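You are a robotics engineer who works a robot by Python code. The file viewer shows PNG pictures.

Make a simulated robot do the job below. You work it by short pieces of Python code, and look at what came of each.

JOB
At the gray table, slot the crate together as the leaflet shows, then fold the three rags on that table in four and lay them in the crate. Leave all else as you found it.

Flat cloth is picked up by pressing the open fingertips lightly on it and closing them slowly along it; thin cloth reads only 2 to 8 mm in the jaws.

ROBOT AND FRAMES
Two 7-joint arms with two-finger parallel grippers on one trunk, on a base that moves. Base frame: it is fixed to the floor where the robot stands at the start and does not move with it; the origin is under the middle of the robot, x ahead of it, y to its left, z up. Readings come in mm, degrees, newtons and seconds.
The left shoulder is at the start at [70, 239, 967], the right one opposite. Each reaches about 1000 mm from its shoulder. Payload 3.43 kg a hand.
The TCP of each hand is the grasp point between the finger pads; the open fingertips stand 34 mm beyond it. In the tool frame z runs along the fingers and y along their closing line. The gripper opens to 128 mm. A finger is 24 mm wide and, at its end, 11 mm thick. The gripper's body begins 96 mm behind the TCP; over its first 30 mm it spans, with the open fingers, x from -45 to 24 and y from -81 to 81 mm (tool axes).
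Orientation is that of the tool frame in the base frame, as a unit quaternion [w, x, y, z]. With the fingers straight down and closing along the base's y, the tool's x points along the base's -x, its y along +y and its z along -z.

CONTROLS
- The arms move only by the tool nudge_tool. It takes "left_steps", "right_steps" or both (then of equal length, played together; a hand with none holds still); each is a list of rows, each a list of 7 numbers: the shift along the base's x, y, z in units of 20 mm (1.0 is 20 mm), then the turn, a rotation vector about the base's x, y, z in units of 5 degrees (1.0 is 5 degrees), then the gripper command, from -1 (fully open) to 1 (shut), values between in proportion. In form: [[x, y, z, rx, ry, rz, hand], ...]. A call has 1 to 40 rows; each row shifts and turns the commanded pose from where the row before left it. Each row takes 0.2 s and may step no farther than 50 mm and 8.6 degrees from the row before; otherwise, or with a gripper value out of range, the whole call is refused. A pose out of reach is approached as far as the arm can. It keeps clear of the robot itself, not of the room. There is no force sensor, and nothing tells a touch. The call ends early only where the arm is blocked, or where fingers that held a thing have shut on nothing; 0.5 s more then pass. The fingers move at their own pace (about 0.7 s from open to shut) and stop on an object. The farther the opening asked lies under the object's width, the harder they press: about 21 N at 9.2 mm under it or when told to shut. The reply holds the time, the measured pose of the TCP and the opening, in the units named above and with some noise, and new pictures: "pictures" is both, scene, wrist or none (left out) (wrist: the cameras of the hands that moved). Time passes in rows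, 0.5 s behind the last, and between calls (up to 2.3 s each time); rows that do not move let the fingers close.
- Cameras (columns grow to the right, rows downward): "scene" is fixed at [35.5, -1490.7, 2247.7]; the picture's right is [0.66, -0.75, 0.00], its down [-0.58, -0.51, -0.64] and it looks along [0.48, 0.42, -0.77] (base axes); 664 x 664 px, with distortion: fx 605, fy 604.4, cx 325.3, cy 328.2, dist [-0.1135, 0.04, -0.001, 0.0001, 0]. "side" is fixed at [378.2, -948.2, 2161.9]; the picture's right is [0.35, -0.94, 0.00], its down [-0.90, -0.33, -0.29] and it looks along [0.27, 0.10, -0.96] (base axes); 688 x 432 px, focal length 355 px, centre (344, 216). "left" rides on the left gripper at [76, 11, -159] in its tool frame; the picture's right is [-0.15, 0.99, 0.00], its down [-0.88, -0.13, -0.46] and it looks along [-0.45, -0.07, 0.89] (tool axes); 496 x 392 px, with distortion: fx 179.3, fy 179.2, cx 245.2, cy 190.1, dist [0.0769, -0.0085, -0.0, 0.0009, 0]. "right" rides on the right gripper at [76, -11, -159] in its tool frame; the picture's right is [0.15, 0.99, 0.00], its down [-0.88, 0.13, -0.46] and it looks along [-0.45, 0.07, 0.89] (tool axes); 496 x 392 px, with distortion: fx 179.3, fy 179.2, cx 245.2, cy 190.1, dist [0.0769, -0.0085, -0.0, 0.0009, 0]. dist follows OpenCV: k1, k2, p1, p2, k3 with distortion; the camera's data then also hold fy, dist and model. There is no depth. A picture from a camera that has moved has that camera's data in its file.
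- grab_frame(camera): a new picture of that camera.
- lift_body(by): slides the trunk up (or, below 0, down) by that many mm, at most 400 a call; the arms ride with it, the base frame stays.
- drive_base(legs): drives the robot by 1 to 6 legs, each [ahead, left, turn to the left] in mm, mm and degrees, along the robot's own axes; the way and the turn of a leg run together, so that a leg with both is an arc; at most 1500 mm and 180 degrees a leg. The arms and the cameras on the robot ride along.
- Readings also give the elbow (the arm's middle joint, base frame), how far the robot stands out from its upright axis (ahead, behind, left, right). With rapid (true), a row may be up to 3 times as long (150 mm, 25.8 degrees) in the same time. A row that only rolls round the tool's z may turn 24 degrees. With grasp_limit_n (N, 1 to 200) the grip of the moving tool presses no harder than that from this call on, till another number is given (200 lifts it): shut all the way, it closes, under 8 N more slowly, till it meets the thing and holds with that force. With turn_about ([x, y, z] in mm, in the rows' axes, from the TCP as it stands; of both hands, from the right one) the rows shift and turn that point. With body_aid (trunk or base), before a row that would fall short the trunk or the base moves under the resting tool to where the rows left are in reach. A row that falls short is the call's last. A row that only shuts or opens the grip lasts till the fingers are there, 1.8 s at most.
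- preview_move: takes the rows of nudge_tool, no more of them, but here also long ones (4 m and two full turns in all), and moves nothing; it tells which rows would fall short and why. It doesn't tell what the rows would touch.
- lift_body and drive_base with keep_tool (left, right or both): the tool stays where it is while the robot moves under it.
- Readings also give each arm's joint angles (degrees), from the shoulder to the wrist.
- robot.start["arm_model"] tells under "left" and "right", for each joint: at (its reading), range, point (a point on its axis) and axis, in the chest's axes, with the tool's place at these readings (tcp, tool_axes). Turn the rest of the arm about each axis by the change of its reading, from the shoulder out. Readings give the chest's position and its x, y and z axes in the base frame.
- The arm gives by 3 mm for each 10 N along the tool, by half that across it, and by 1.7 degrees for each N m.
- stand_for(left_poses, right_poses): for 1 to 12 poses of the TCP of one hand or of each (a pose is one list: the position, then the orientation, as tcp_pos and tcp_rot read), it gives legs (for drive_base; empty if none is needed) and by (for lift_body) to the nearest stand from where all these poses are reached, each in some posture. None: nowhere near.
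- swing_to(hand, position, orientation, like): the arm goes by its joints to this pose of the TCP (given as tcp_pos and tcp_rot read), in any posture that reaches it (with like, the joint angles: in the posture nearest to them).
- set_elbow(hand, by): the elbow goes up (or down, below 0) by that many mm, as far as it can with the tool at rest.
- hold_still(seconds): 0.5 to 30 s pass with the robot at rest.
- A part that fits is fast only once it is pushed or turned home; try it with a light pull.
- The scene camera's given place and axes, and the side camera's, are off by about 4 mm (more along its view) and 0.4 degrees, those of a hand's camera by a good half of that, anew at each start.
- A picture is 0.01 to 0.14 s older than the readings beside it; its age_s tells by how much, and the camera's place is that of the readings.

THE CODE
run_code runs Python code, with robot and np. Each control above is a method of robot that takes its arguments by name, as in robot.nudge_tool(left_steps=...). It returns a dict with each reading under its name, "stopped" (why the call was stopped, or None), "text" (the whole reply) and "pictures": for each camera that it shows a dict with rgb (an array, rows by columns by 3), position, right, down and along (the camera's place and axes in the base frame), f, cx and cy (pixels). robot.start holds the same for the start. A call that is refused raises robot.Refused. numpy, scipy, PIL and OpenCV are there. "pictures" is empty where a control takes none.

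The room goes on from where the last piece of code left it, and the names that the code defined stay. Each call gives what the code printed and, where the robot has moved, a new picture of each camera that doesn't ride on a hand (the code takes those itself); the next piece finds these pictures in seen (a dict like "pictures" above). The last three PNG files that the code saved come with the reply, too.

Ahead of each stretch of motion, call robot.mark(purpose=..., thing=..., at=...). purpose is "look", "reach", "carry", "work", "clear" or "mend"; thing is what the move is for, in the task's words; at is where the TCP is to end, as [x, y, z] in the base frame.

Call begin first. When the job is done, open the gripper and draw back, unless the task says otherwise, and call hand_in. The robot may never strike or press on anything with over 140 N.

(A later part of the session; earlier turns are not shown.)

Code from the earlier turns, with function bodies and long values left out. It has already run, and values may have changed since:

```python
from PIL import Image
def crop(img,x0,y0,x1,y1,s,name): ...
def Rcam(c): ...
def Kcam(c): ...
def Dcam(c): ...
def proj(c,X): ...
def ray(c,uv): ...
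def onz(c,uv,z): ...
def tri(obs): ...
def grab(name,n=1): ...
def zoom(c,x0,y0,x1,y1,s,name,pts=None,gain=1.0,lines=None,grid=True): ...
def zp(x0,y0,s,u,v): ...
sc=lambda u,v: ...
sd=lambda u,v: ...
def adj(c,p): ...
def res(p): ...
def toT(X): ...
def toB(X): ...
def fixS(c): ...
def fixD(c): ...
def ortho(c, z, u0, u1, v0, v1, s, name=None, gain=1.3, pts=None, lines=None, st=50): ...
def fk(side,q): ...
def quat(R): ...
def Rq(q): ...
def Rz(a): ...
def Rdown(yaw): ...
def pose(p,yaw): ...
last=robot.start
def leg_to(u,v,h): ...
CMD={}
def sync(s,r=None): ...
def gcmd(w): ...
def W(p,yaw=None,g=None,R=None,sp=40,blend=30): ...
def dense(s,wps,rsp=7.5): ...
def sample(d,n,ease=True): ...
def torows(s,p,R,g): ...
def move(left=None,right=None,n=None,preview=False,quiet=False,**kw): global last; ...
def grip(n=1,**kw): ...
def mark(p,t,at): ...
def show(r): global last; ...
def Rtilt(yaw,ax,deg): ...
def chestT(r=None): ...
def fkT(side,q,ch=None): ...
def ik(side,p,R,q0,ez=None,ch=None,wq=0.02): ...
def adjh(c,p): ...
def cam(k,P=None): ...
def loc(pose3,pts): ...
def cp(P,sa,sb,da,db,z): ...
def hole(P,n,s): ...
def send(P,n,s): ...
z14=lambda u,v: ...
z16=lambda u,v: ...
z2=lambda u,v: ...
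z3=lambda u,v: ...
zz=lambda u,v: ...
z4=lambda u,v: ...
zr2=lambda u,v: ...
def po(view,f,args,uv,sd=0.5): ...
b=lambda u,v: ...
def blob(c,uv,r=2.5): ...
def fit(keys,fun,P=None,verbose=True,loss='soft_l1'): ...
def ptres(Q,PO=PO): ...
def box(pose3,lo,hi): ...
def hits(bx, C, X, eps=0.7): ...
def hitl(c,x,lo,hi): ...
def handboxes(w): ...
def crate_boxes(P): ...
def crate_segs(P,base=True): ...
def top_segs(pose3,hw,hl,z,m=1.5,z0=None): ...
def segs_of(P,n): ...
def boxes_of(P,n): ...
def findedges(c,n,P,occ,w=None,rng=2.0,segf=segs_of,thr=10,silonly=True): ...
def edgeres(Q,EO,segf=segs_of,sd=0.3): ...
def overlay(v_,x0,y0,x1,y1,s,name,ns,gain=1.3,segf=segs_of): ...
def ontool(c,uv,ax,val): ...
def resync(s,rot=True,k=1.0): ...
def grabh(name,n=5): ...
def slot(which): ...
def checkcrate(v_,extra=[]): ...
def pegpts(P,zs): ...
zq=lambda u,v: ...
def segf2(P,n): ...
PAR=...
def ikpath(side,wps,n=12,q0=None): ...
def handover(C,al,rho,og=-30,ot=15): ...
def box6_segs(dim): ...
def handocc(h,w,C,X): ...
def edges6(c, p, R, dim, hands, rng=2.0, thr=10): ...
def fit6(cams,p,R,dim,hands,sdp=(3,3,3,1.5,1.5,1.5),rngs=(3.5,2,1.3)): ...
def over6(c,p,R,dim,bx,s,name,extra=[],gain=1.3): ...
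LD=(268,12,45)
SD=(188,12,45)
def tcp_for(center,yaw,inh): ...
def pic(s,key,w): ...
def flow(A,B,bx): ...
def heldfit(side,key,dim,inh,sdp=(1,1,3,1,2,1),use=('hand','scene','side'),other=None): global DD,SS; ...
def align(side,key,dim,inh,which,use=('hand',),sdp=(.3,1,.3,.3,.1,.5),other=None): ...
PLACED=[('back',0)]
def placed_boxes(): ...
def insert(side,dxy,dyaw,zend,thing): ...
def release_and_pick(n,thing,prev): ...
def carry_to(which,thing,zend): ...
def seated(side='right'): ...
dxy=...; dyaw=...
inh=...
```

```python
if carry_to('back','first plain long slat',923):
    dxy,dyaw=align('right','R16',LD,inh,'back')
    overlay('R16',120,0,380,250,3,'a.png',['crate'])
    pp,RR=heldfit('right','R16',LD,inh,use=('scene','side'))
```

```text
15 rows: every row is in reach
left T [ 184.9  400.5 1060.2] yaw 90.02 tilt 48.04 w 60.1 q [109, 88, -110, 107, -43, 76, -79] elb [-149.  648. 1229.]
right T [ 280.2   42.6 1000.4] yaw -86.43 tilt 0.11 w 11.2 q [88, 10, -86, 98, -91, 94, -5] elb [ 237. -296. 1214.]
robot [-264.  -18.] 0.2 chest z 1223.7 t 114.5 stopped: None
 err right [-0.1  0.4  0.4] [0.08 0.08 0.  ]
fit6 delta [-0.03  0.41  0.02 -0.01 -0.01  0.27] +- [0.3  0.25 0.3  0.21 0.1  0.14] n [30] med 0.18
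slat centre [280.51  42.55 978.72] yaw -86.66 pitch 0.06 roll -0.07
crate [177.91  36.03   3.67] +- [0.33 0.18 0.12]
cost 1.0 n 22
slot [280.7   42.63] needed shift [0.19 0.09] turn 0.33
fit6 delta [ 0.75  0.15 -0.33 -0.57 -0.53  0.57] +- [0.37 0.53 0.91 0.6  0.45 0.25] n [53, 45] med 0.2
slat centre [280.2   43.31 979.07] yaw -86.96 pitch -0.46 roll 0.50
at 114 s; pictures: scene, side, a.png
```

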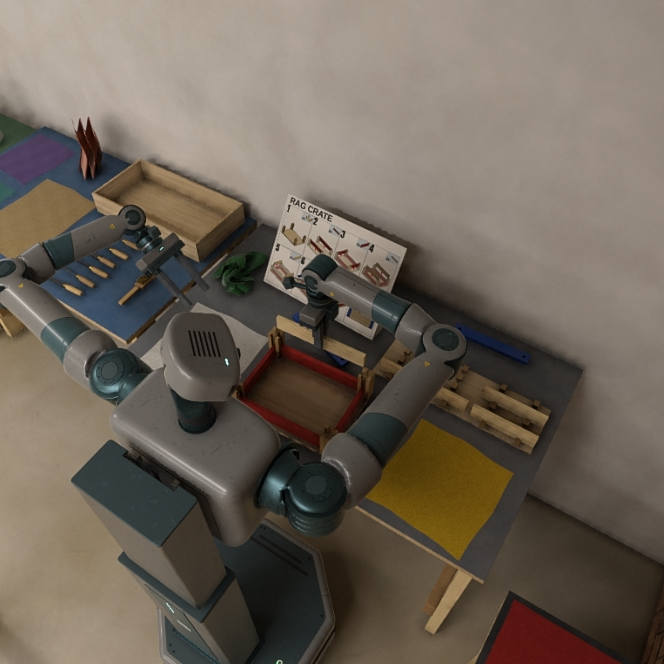

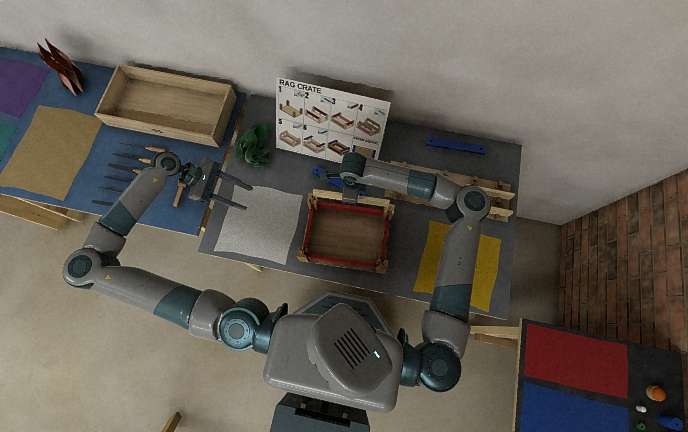

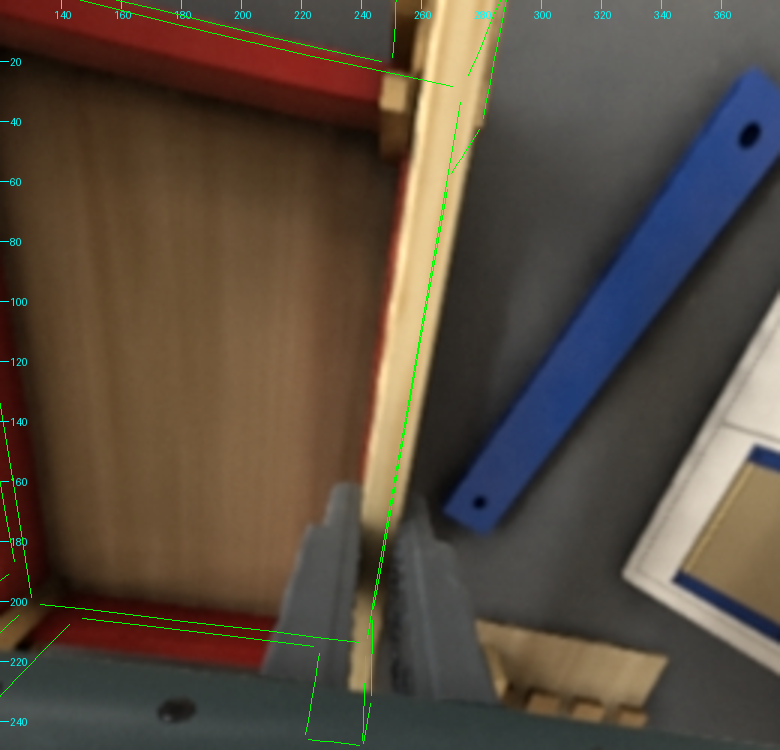

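```python
p=insert('right',dxy+[0,-0.2],0.2,879+22.5+inh[2],'first plain long slat into the back slots')
pic('left','L15',60); zoom(cam('L15'),160,0,340,170,4,'a.png',gain=1.2)
if seated():
    PLACED.append(('back',1))
    inh=release_and_pick('Lg1','second plain long slat','first plain long slat'); print(inh)
```

```text
left T [ 184.8  400.4 1060.3] yaw 90.02 tilt 48.04 w 60.1 q [110, 88, -110, 107, -43, 76, -78] elb [-148.  647. 1222.]
right T [280.5  42.6 923.1] yaw -86.27 tilt 0.16 w 11.2 q [83, 10, -90, 98, -97, 90, -5] elb [ 234. -295. 1164.]
robot [-264.  -18.] 0.2 chest z 1216.2 t 116.2 stopped: None
 err right [0.1 0.5 1.6] [ 0.01  0.16 -0.04]
seated True
left T [ 185.   400.3 1060.2] yaw 90.02 tilt 48.04 w 60.1 q [110, 88, -110, 107, -43, 76, -78] elb [-148.  648. 1222.]
right T [280.7  42.8 922.2] yaw -86.27 tilt 0.11 w 27.3 q [83, 10, -90, 97, -97, 90, -5] elb [ 234. -294. 1164.]
robot [-264.  -18.] 0.2 chest z 1216.2 t 116.9 stopped: None
15 rows: every row is in reach
 err right [0.2 0.2 1.1] [-0.16  0.01  0.15]
left T [ 185.   400.3 1060.2] yaw 90.02 tilt 48.04 w 60.1 q [110, 88, -110, 106, -43, 76, -78] elb [-149.  647. 1223.]
right T [ 394.2 -226.3  868.8] yaw -89.60 tilt 0.16 w 11.2 q [78, 36, -88, 90, -100, 85, -36] elb [ 169. -481. 1143.]
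robot [-264.  -18.] 0.2 chest z 1217.6 t 121.0 stopped: None
[-0.63447977  0.         21.34522391]
at 121 s; pictures: scene, side, a.png
```

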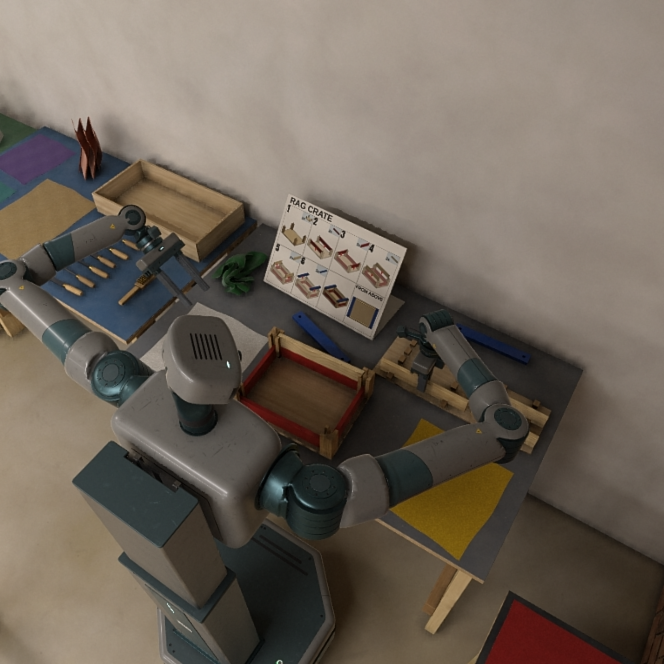

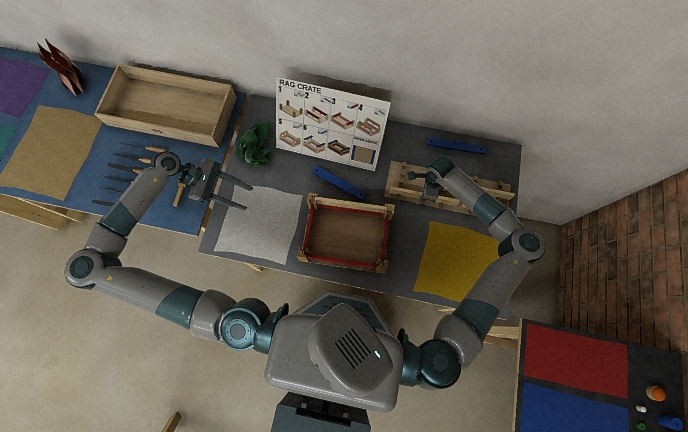

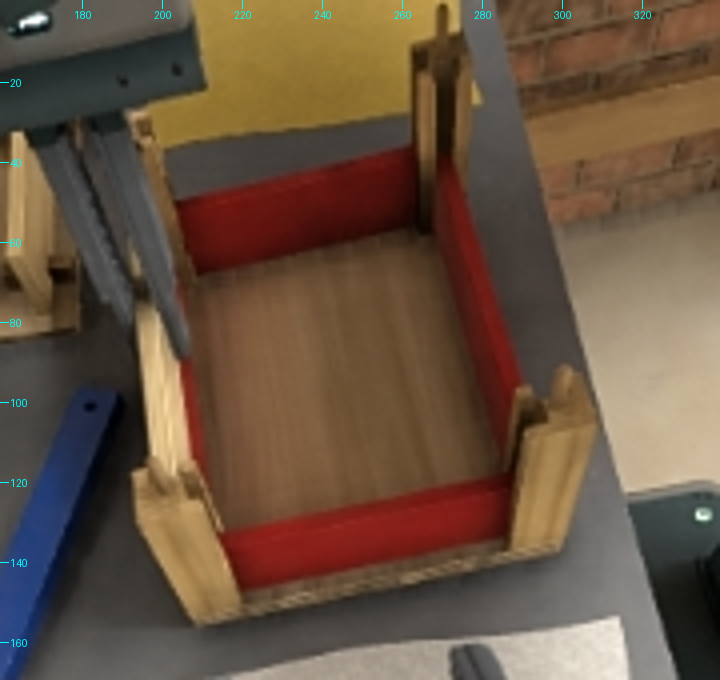

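```python
if carry_to('front','second plain long slat',923):
    dxy,dyaw=align('right','R17',LD,inh,'front')
    overlay('R17',120,0,380,250,3,'a.png',['crate'])
    pp,RR=heldfit('right','R17',LD,inh,use=('side',))
```

```text
18 rows: every row is in reach
left T [ 184.7  400.5 1060.4] yaw 90.02 tilt 48.04 w 60.1 q [110, 88, -110, 107, -43, 76, -78] elb [-148.  647. 1222.]
right T [  73.8   30.5 1001.5] yaw -86.11 tilt 0.16 w 11.2 q [91, 6, -86, 131, -88, 92, 32] elb [ 239. -265. 1223.]
robot [-264.  -18.] 0.2 chest z 1216.5 t 125.2 stopped: None
 err right [-0.8  0.4  1.5] [-0.01 -0.16  0.33]
fit6 delta [-0.01  0.14  0.03 -0.27 -0.    0.23] +- [0.3  0.23 0.3  0.24 0.1  0.12] n [31] med 0.2
slat centre [ 73.84  29.69 980.15] yaw -86.29 pitch -0.04 roll 0.36
crate [177.58  36.09   3.54] +- [0.29 0.14 0.1 ]
cost 12.2 n 68
slot [74.78 29.74] needed shift [0.94 0.05] turn -0.17
fit6 delta [ 0.71 -0.03  2.77  0.07 -1.43  0.43] +- [0.37 0.52 2.76 0.68 1.06 0.24] n [46] med 0.27
slat centre [ 73.62  30.39 977.4 ] yaw -86.49 pitch -1.47 roll 0.04
at 125 s; pictures: scene, side, a.png
```

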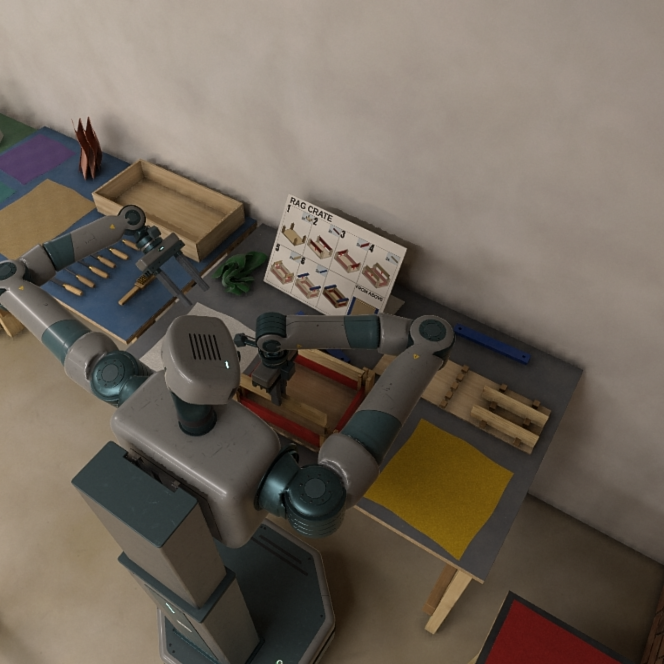

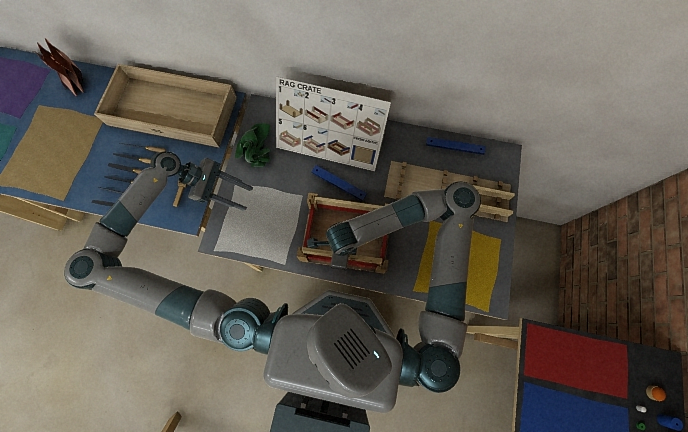

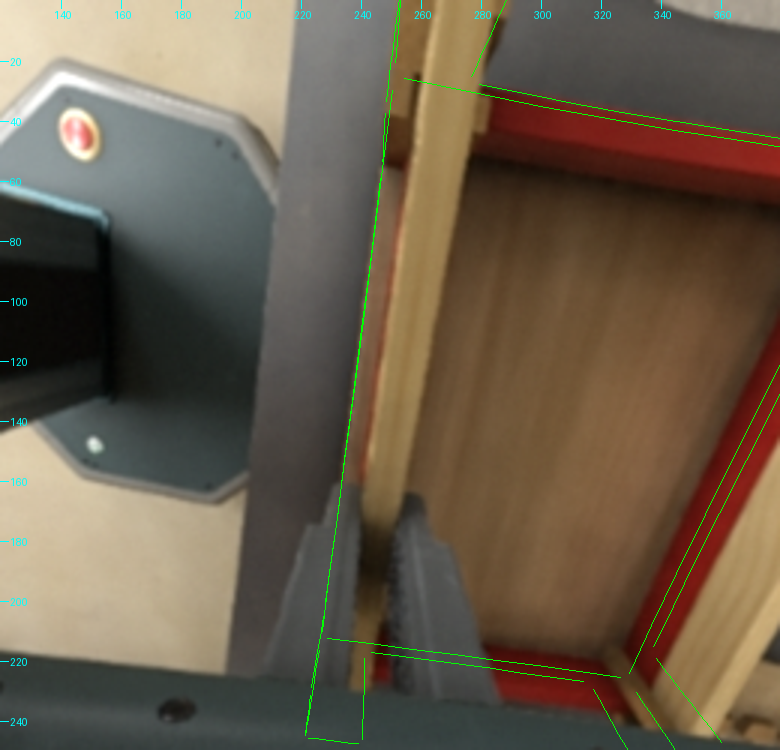

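```python
CMD['right']['p']=CMD['right']['p']+np.array([0,0.3,1.2]); CMD['right']['R']=Rz(0.2)@CMD['right']['R']
p=insert('right',dxy+[0,-0.2],-0.08,879+22.5+inh[2],'second plain long slat into the front slots')
pic('left','L15',60); zoom(cam('L15'),160,0,340,170,4,'a.png',gain=1.2)
if seated():
    PLACED.append(('front',1))
    inh=release_and_pick('Sh3','first plain short slat','second plain long slat'); print(inh)
```

```text
left T [ 184.1  400.  1060.6] yaw 89.90 tilt 48.00 w 60.1 q [110, 88, -110, 106, -43, 76, -78] elb [-148.  647. 1223.]
right T [ 74.9  30.1 926.9] yaw -86.11 tilt 0.16 w 11.2 q [84, 6, -94, 130, -98, 90, 31] elb [ 236. -267. 1166.]
robot [-264.  -18.] 0.2 chest z 1216.9 t 126.9 stopped: None
 err right [-0.7 -0.1  5.6] [-0.01 -0.16  0.21]
seated False
at 127 s; pictures: scene, side, a.png
```

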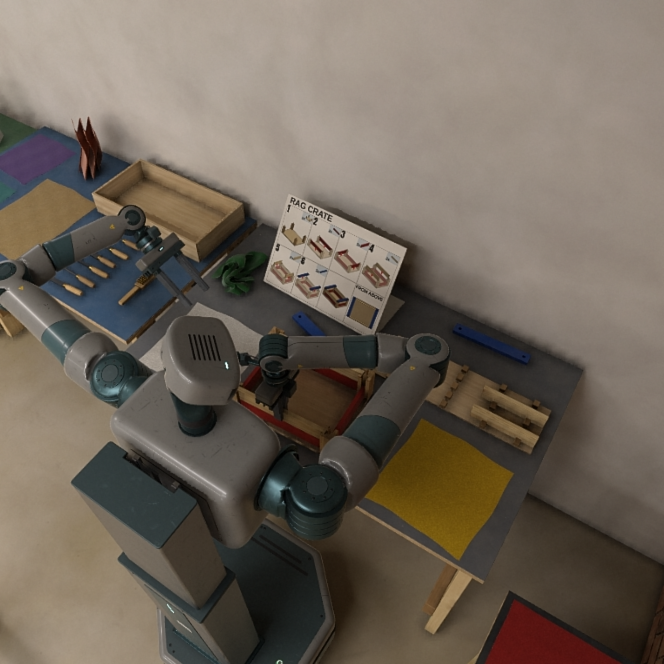

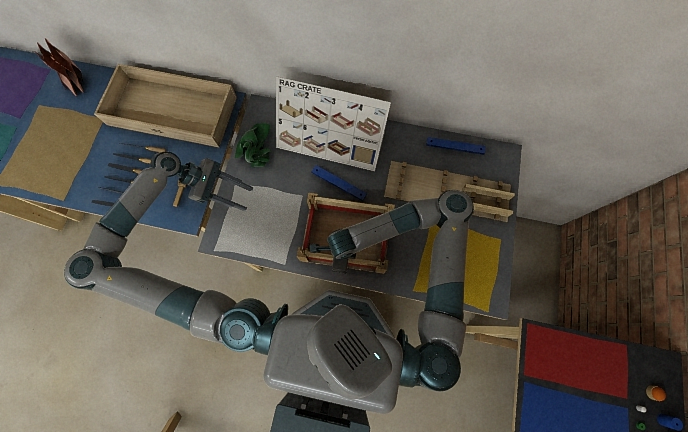

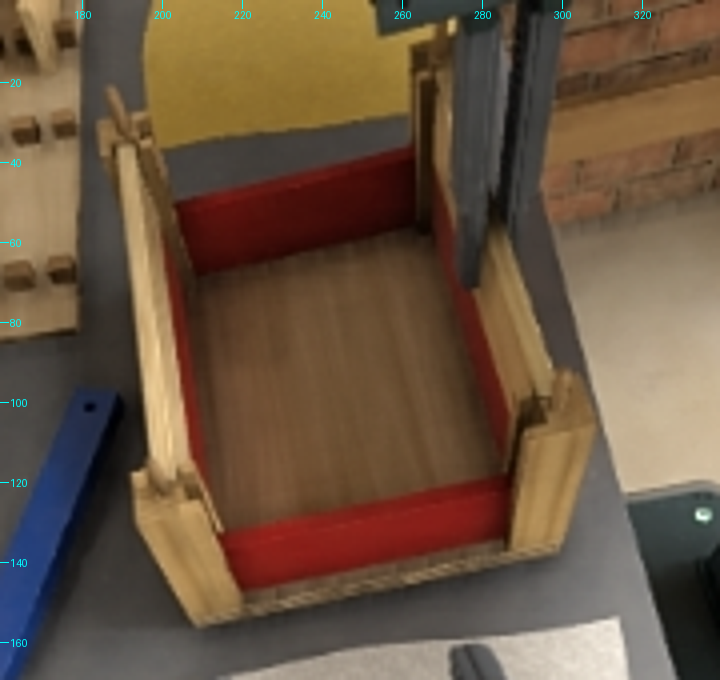

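```python
c=pic('left','L15',60); s=slot('front'); ca=PAR['crate'][2]
pn=toB([*s,901.5]); Rn=Rdown(270+ca)
Q=checkcrate('L15',placed_boxes()+[box([*s,ca],(-7,-134,879),(7,134,1100))])
keep=PAR['crate']; PAR['crate']=Q['crate']; s2=slot('front'); PAR['crate']=keep
zoom(c,255,0,315,140,8,'a.png',gain=1.3,grid=False); over6(c,toB([*s2,901.5]),Rn,LD,(255,0,315,140),8,'b.png')
Image.fromarray(np.hstack([np.array(Image.open('a.png')),np.array(Image.open('b.png'))])).save('a.png')
c=pic('right','R18',11); over6(c,pn,Rn,LD,(180,0,340,240),4,'b.png')
SS=grab('scene',4); SS['name']='scene'; over6(cam(SS),pn,Rn,LD,(230,370,350,470),8,'c.png',gain=1.8)
```

```text
crate [178.11  37.28   3.61] +- [0.2  0.34 0.08]
cost 26.6 n 70
at 127 s; pictures: a.png, b.png, c.png
```

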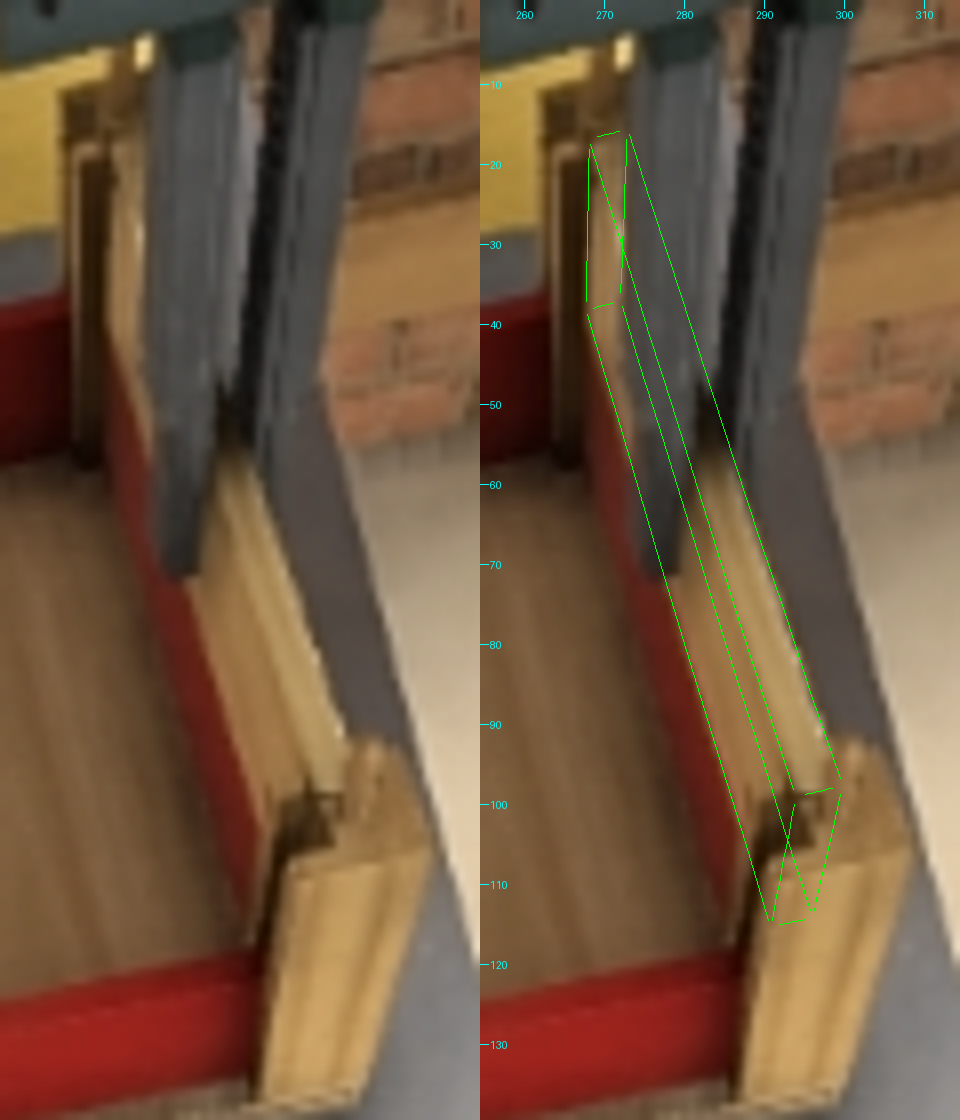

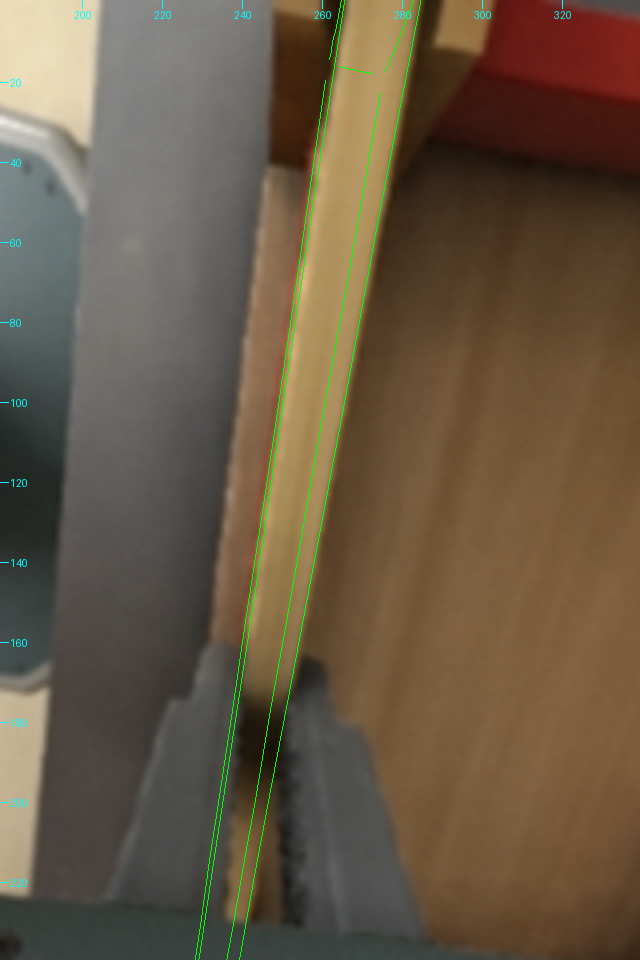

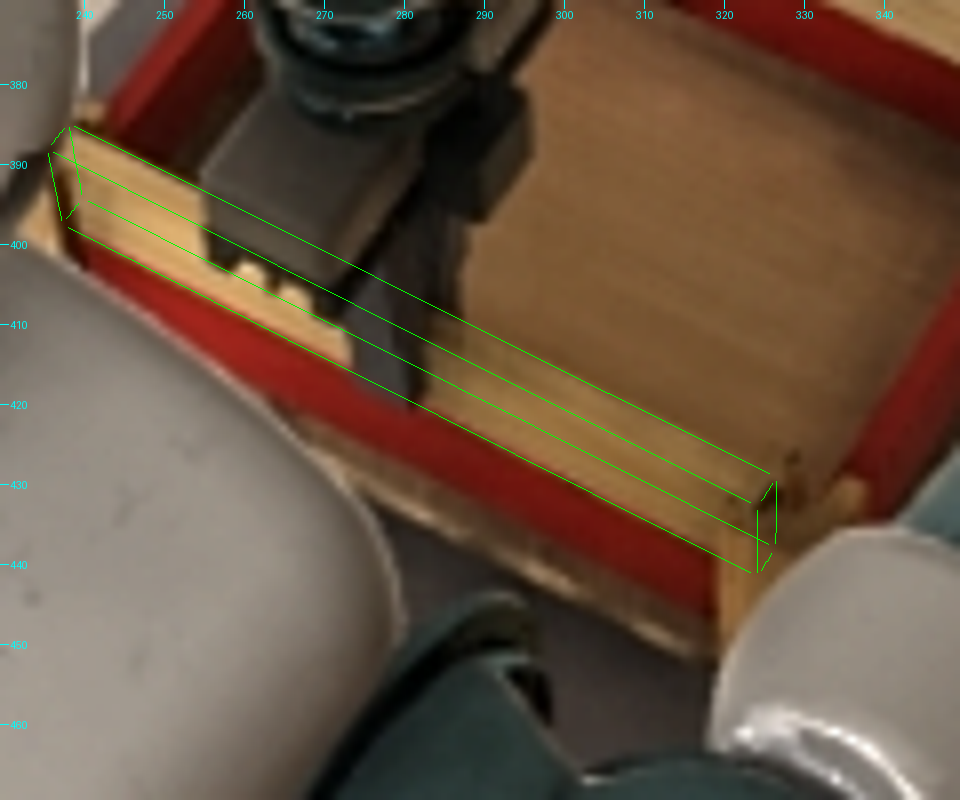

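```python
PLACED.append(('front',1))
inh=release_and_pick('Sh3','first plain short slat','second plain long slat'); print(inh)
pic('left','L15',60); zoom(cam('L15'),160,0,340,170,5,'a.png',gain=1.2)
```

```text
left T [ 184.9  400.4 1060.4] yaw 90.02 tilt 48.04 w 60.1 q [110, 88, -110, 107, -43, 76, -78] elb [-148.  648. 1222.]
right T [ 75.7  29.8 921. ] yaw -86.11 tilt 0.11 w 27.3 q [83, 6, -95, 130, -99, 90, 31] elb [ 235. -268. 1162.]
robot [-264.  -18.] 0.2 chest z 1216.4 t 127.8 stopped: None
22 rows: every row is in reach
 err right [-0.7 -1.  -0.1] [-0.16  0.01  0.21]
left T [ 185.   399.8 1060.4] yaw 90.02 tilt 48.04 w 60.1 q [110, 88, -110, 106, -43, 77, -78] elb [-149.  647. 1220.]
right T [ 465.1 -473.   867.6] yaw -90.17 tilt 0.11 w 11.2 q [79, 45, -87, 61, -95, 82, -74] elb [ 133. -535. 1154.]
robot [-264.  -18.] 0.2 chest z 1214.7 t 133.4 stopped: None
[ 1.09651138  0.         20.1532013 ]
at 133 s; pictures: scene, side, a.png
```

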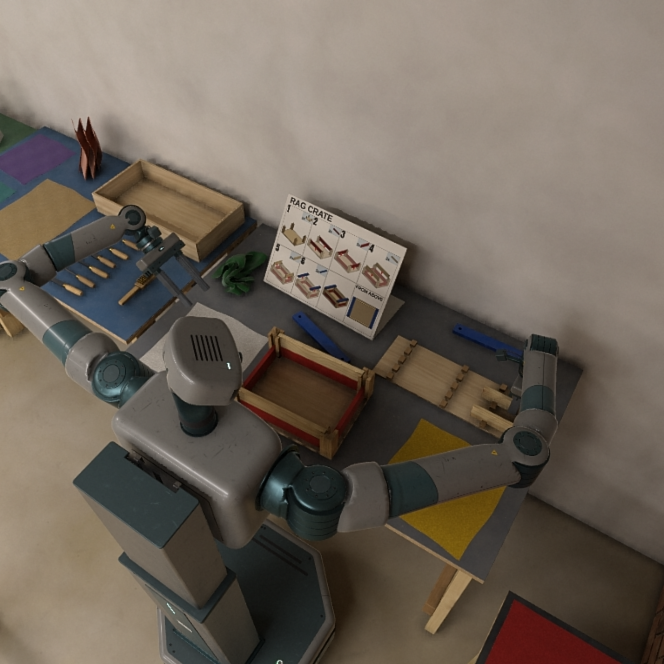

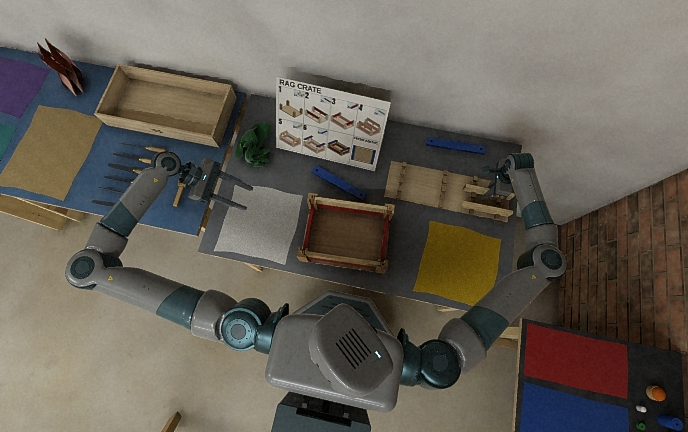

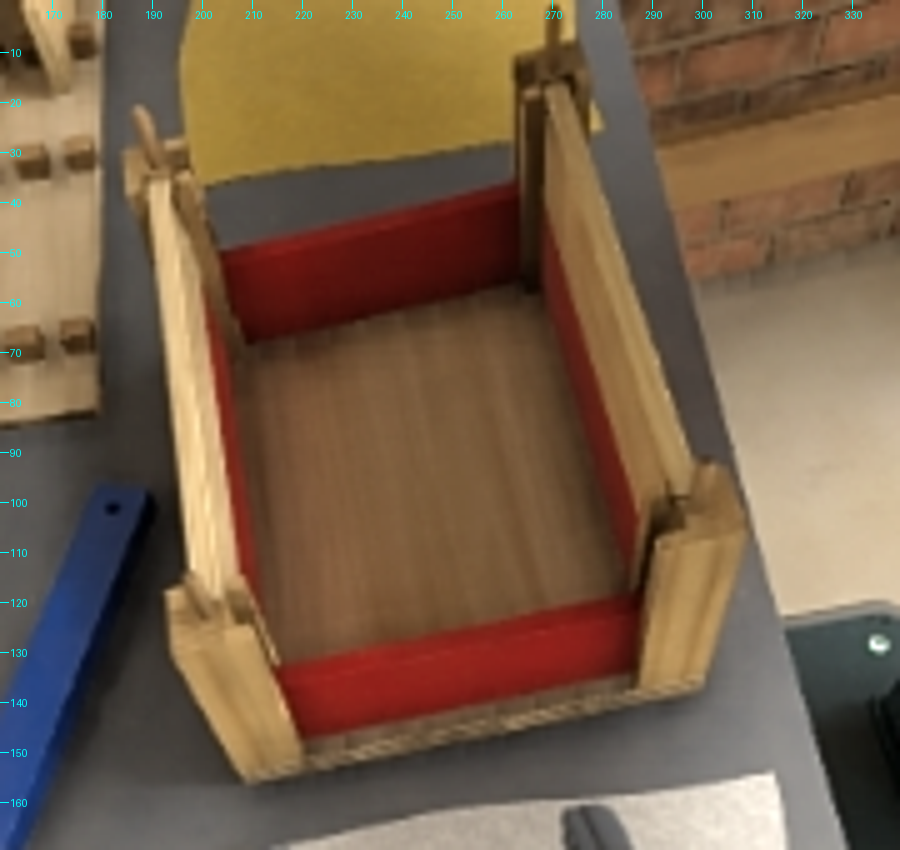

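```python
if carry_to('left','first plain short slat',922):
    cl=pic('left','L16',60)
    pp,RR=heldfit('right','R19',SD,inh,use=('hand',),other=cl,sdp=(1.5,1,4,1,2,1))
    over6(cl,pp,RR,SD,(160,0,340,170),4,'b.png')
    dxy,dyaw=align('right','R19',SD,inh,'left',sdp=(2,1,.3,.3,.1,.5))
    overlay('R19',120,0,380,250,3,'a.png',['crate'])
```

```text
25 rows: every row is in reach
left T [ 184.8  400.6 1060.3] yaw 90.02 tilt 48.04 w 60.1 q [110, 88, -110, 107, -43, 76, -78] elb [-148.  647. 1222.]
right T [168.7 178.9 999.6] yaw 3.51 tilt 0.00 w 11.2 q [90, -9, -87, 97, -90, 93, -77] elb [ 227. -157. 1220.]
robot [-264.  -18.] 0.2 chest z 1215.8 t 139.0 stopped: None
 err right [-1.   0.2 -0.4] [ 0.    0.   -0.06]
fit6 delta [ 0.35  1.18  0.41  1.3  -0.47 -0.57] +- [0.11 0.39 0.35 0.52 0.28 0.3 ] n [20, 66] med 0.25
slat centre [166.73 178.58 979.01] yaw 4.07 pitch -0.58 roll -1.37
fit6 delta [ 0.45  1.1   0.02 -0.27 -0.    0.04] +- [0.1  0.31 0.3  0.4  0.1  0.28] n [20] med 0.21
slat centre [166.63 178.5  979.41] yaw 3.45 pitch -0.11 roll 0.21
crate [177.69  35.83   3.68] +- [0.14 0.19 0.05]
cost 1.6 n 32
slot [168.52 178.53] needed shift [1.89 0.03] turn 0.23
at 139 s; pictures: scene, side, b.png, a.png
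```

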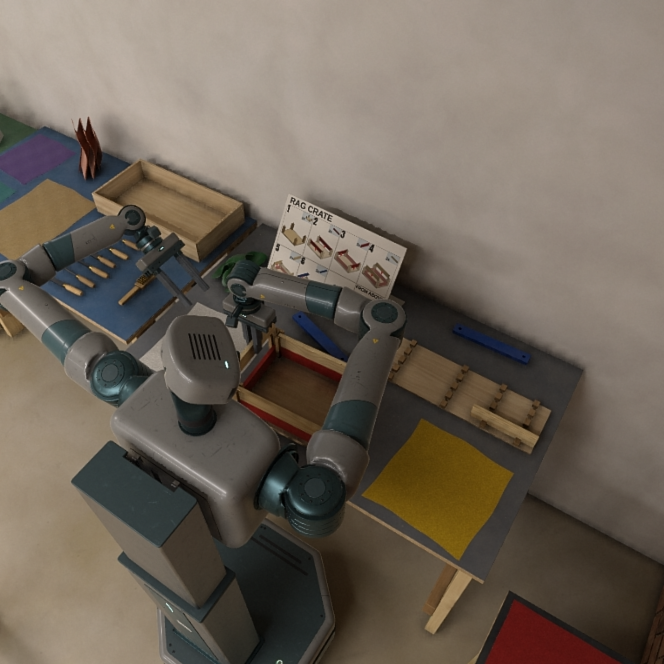

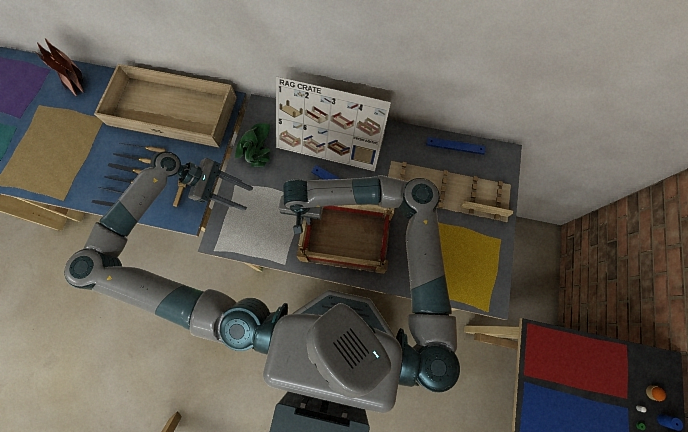

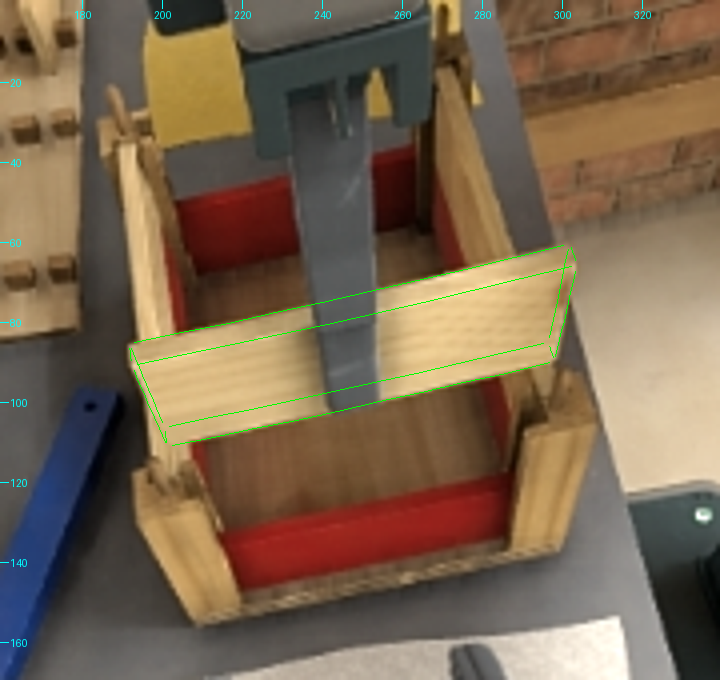

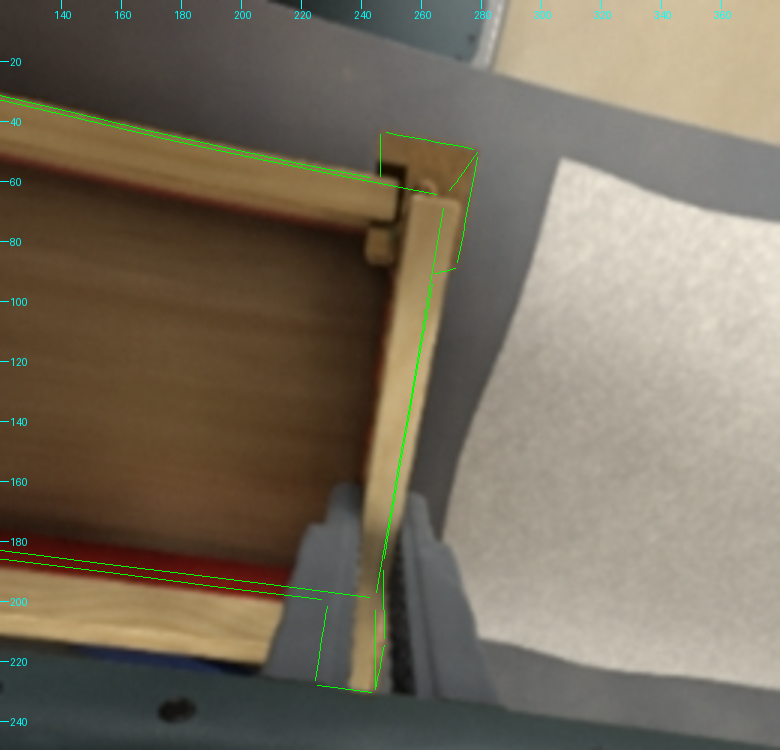

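```python
CMD['right']['p']=CMD['right']['p']+np.array([-0.7,0,-0.3])
p=insert('right',dxy+[-0.15,0],0.1,879+22.5+inh[2],'first plain short slat into the left slots')
pic('left','L15',60); zoom(cam('L15'),160,0,340,170,4,'a.png',gain=1.2)
if seated():
    PLACED.append(('left',1))
    inh=release_and_pick('Sh1','second plain short slat','first plain short slat'); print(inh)
```

```text
left T [ 184.8  400.3 1060.5] yaw 90.02 tilt 48.04 w 60.1 q [110, 88, -110, 107, -43, 76, -78] elb [-148.  648. 1222.]
right T [170.  178.9 921.9] yaw 3.62 tilt 0.16 w 11.2 q [84, -9, -93, 96, -96, 88, -78] elb [ 225. -158. 1174.]
robot [-264.  -18.] 0.2 chest z 1215.8 t 140.7 stopped: None
 err right [-0.8  0.2  1.7] [ 0.11 -0.12 -0.04]
seated True
left T [ 184.9  400.3 1060.4] yaw 90.02 tilt 48.04 w 60.1 q [110, 88, -110, 107, -43, 76, -78] elb [-148.  647. 1222.]
right T [170.3 178.4 920.2] yaw 3.62 tilt 0.00 w 27.0 q [84, -9, -93, 96, -96, 88, -78] elb [ 225. -158. 1172.]
robot [-264.  -18.] 0.2 chest z 1215.7 t 141.6 stopped: None
23 rows: every row is in reach
 err right [-0.5 -0.7  0.7] [ 0.15 -0.17  0.01]
left T [ 185.1  399.6 1060.5] yaw 90.00 tilt 47.82 w 60.1 q [110, 88, -110, 106, -43, 77, -78] elb [-149.  647. 1220.]
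right T [ 393.1 -472.7  868.6] yaw -90.09 tilt 0.11 w 11.2 q [79, 55, -90, 81, -95, 80, -64] elb [  77. -591. 1165.]
robot [-264.  -18.] 0.2 chest z 1214.7 t 147.3 stopped: None
[ 1.05504789  0.         21.14155183]
at 147 s; pictures: scene, side, a.png
```

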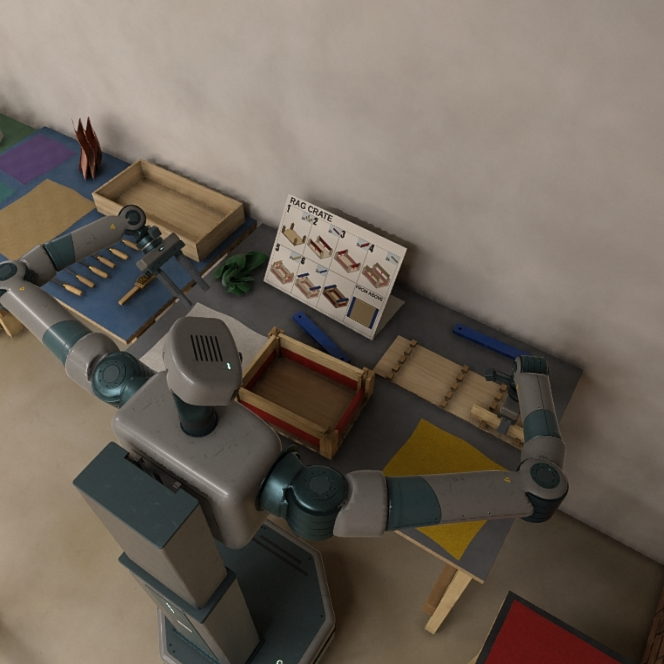

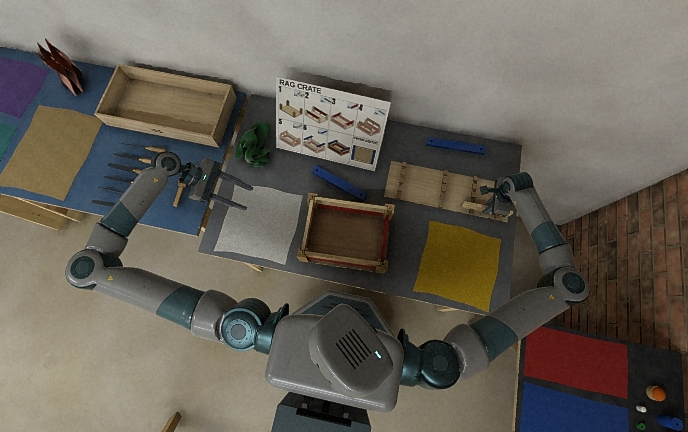

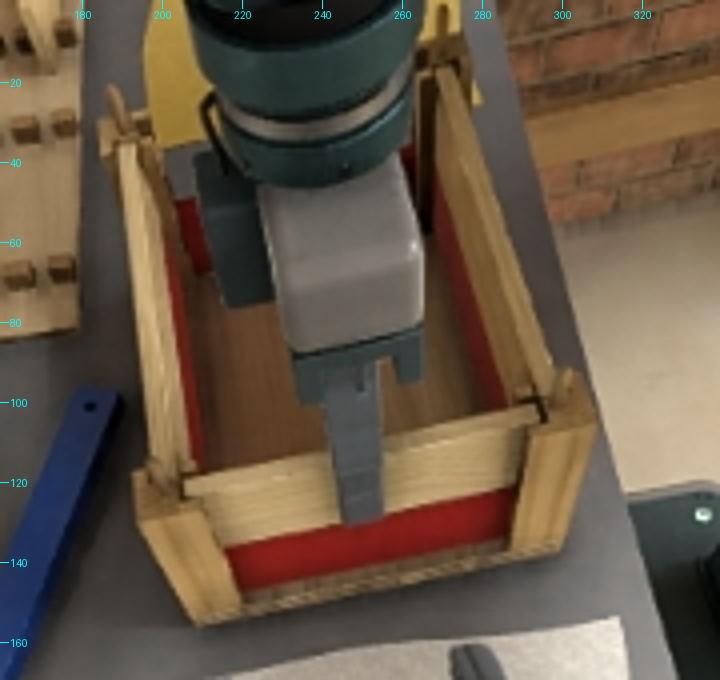

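```python
if carry_to('right','second plain short slat',922):
    pp,RR=heldfit('right','R20',SD,inh,use=('hand','scene'),sdp=(1.5,1,4,1,2,1))
    dxy,dyaw=align('right','R20',SD,inh,'right',sdp=(2,1,.3,.3,.1,.5))
    overlay('R20',120,0,380,250,3,'a.png',['crate'])
```

```text
20 rows: every row is in reach
left T [ 184.8  400.5 1060.3] yaw 90.02 tilt 48.04 w 60.1 q [110, 88, -110, 106, -43, 77, -78] elb [-148.  647. 1221.]
right T [ 186.7 -107.1 1000.9] yaw 3.62 tilt 0.16 w 11.2 q [89, 31, -85, 128, -88, 94, -86] elb [ 195. -446. 1213.]
robot [-264.  -18.] 0.2 chest z 1214.9 t 151.9 stopped: None
 err right [-0.7 -0.4  0.9] [ 0.11 -0.12  0.06]
fit6 delta [ 0.2   0.79  1.    0.07 -0.61  0.27] +- [0.25 0.29 0.85 0.29 0.97 0.23] n [29, 27] med 0.25
slat centre [ 185.23 -107.76  978.86] yaw 3.38 pitch -0.79 roll -0.03
fit6 delta [ 0.19  0.73  0.03 -0.08 -0.    0.28] +- [0.1  0.29 0.3  0.22 0.1  0.23] n [30] med 0.3
slat centre [ 185.25 -107.82  979.83] yaw 3.36 pitch -0.19 roll 0.13
crate [177.85  35.83   3.59] +- [0.15 0.2  0.06]
cost 4.3 n 35
slot [ 186.8  -106.89] needed shift [1.56 0.92] turn 0.23
at 152 s; pictures: scene, side, a.png
```

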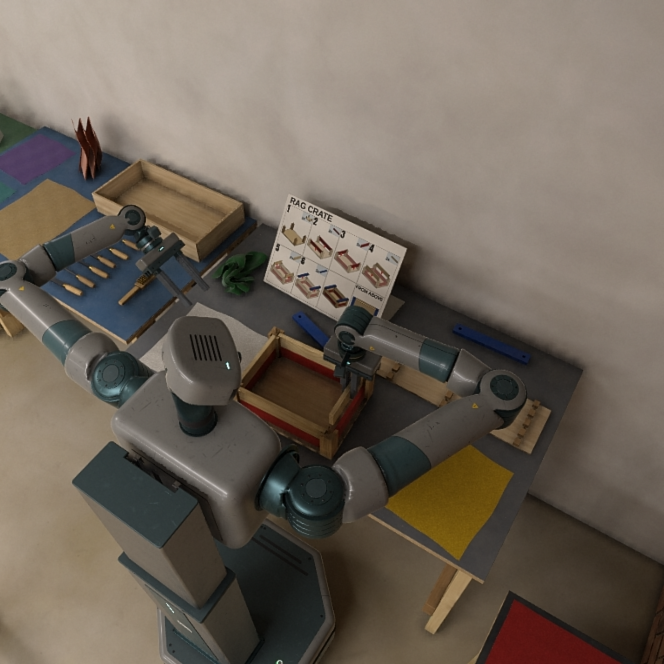

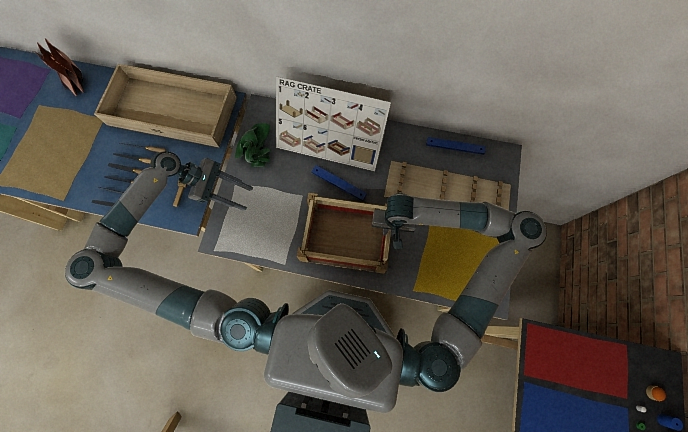

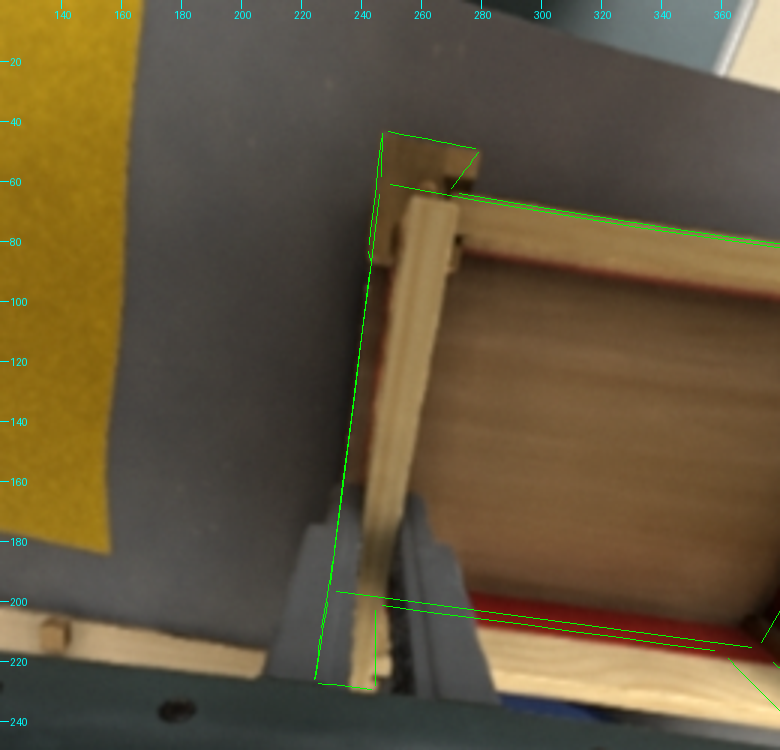

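```python
CMD['right']['p']=CMD['right']['p']+np.array([-0.7,-0.3,0.6])
p=insert('right',dxy+[-0.1,-0.2],0.15,879+22.5+inh[2],'second plain short slat into the right slots')
pic('left','L17',60); zoom(cam('L17'),130,0,340,190,5,'a.png',gain=1.2)
seated()
occ=boxes_of(PAR,'crate')
E=[('L17','bar1',findedges(cam('L17'),'bar1',PAR,occ,60,rng=2.0)),('R16','bar1',findedges(cam('R16'),'bar1',PAR,occ,11,rng=2.0)),('L13','bar1',findedges(cam('L13'),'bar1',PAR,occ,11,rng=2.0))]
for e in E: Q=fit(['bar1'],lambda Q:edgeres(Q,[e]),loss='cauchy')
```

```text
left T [ 184.9  400.3 1060.4] yaw 90.02 tilt 48.04 w 60.1 q [110, 88, -110, 106, -43, 76, -78] elb [-148.  647. 1223.]
right T [ 188.  -106.2  922.8] yaw 3.73 tilt 0.16 w 11.2 q [82, 31, -91, 127, -98, 90, -87] elb [ 192. -446. 1164.]
robot [-264.  -18.] 0.2 chest z 1217.0 t 153.5 stopped: None
 err right [-0.2  0.2  1.7] [0.12 0.11 0.02]
seated True
bar1 [387.72 113.94 -18.41] +- [0.34 0.42 0.26]
cost 11.3 n 42
bar1 [387.36 111.28 -18.37] +- [0.22 0.14 0.19]
cost 16.2 n 48
bar1 [388.19 113.19 -18.54] +- [0.23 0.21 0.2 ]
cost 4.1 n 30
at 154 s; pictures: scene, side, a.png
```

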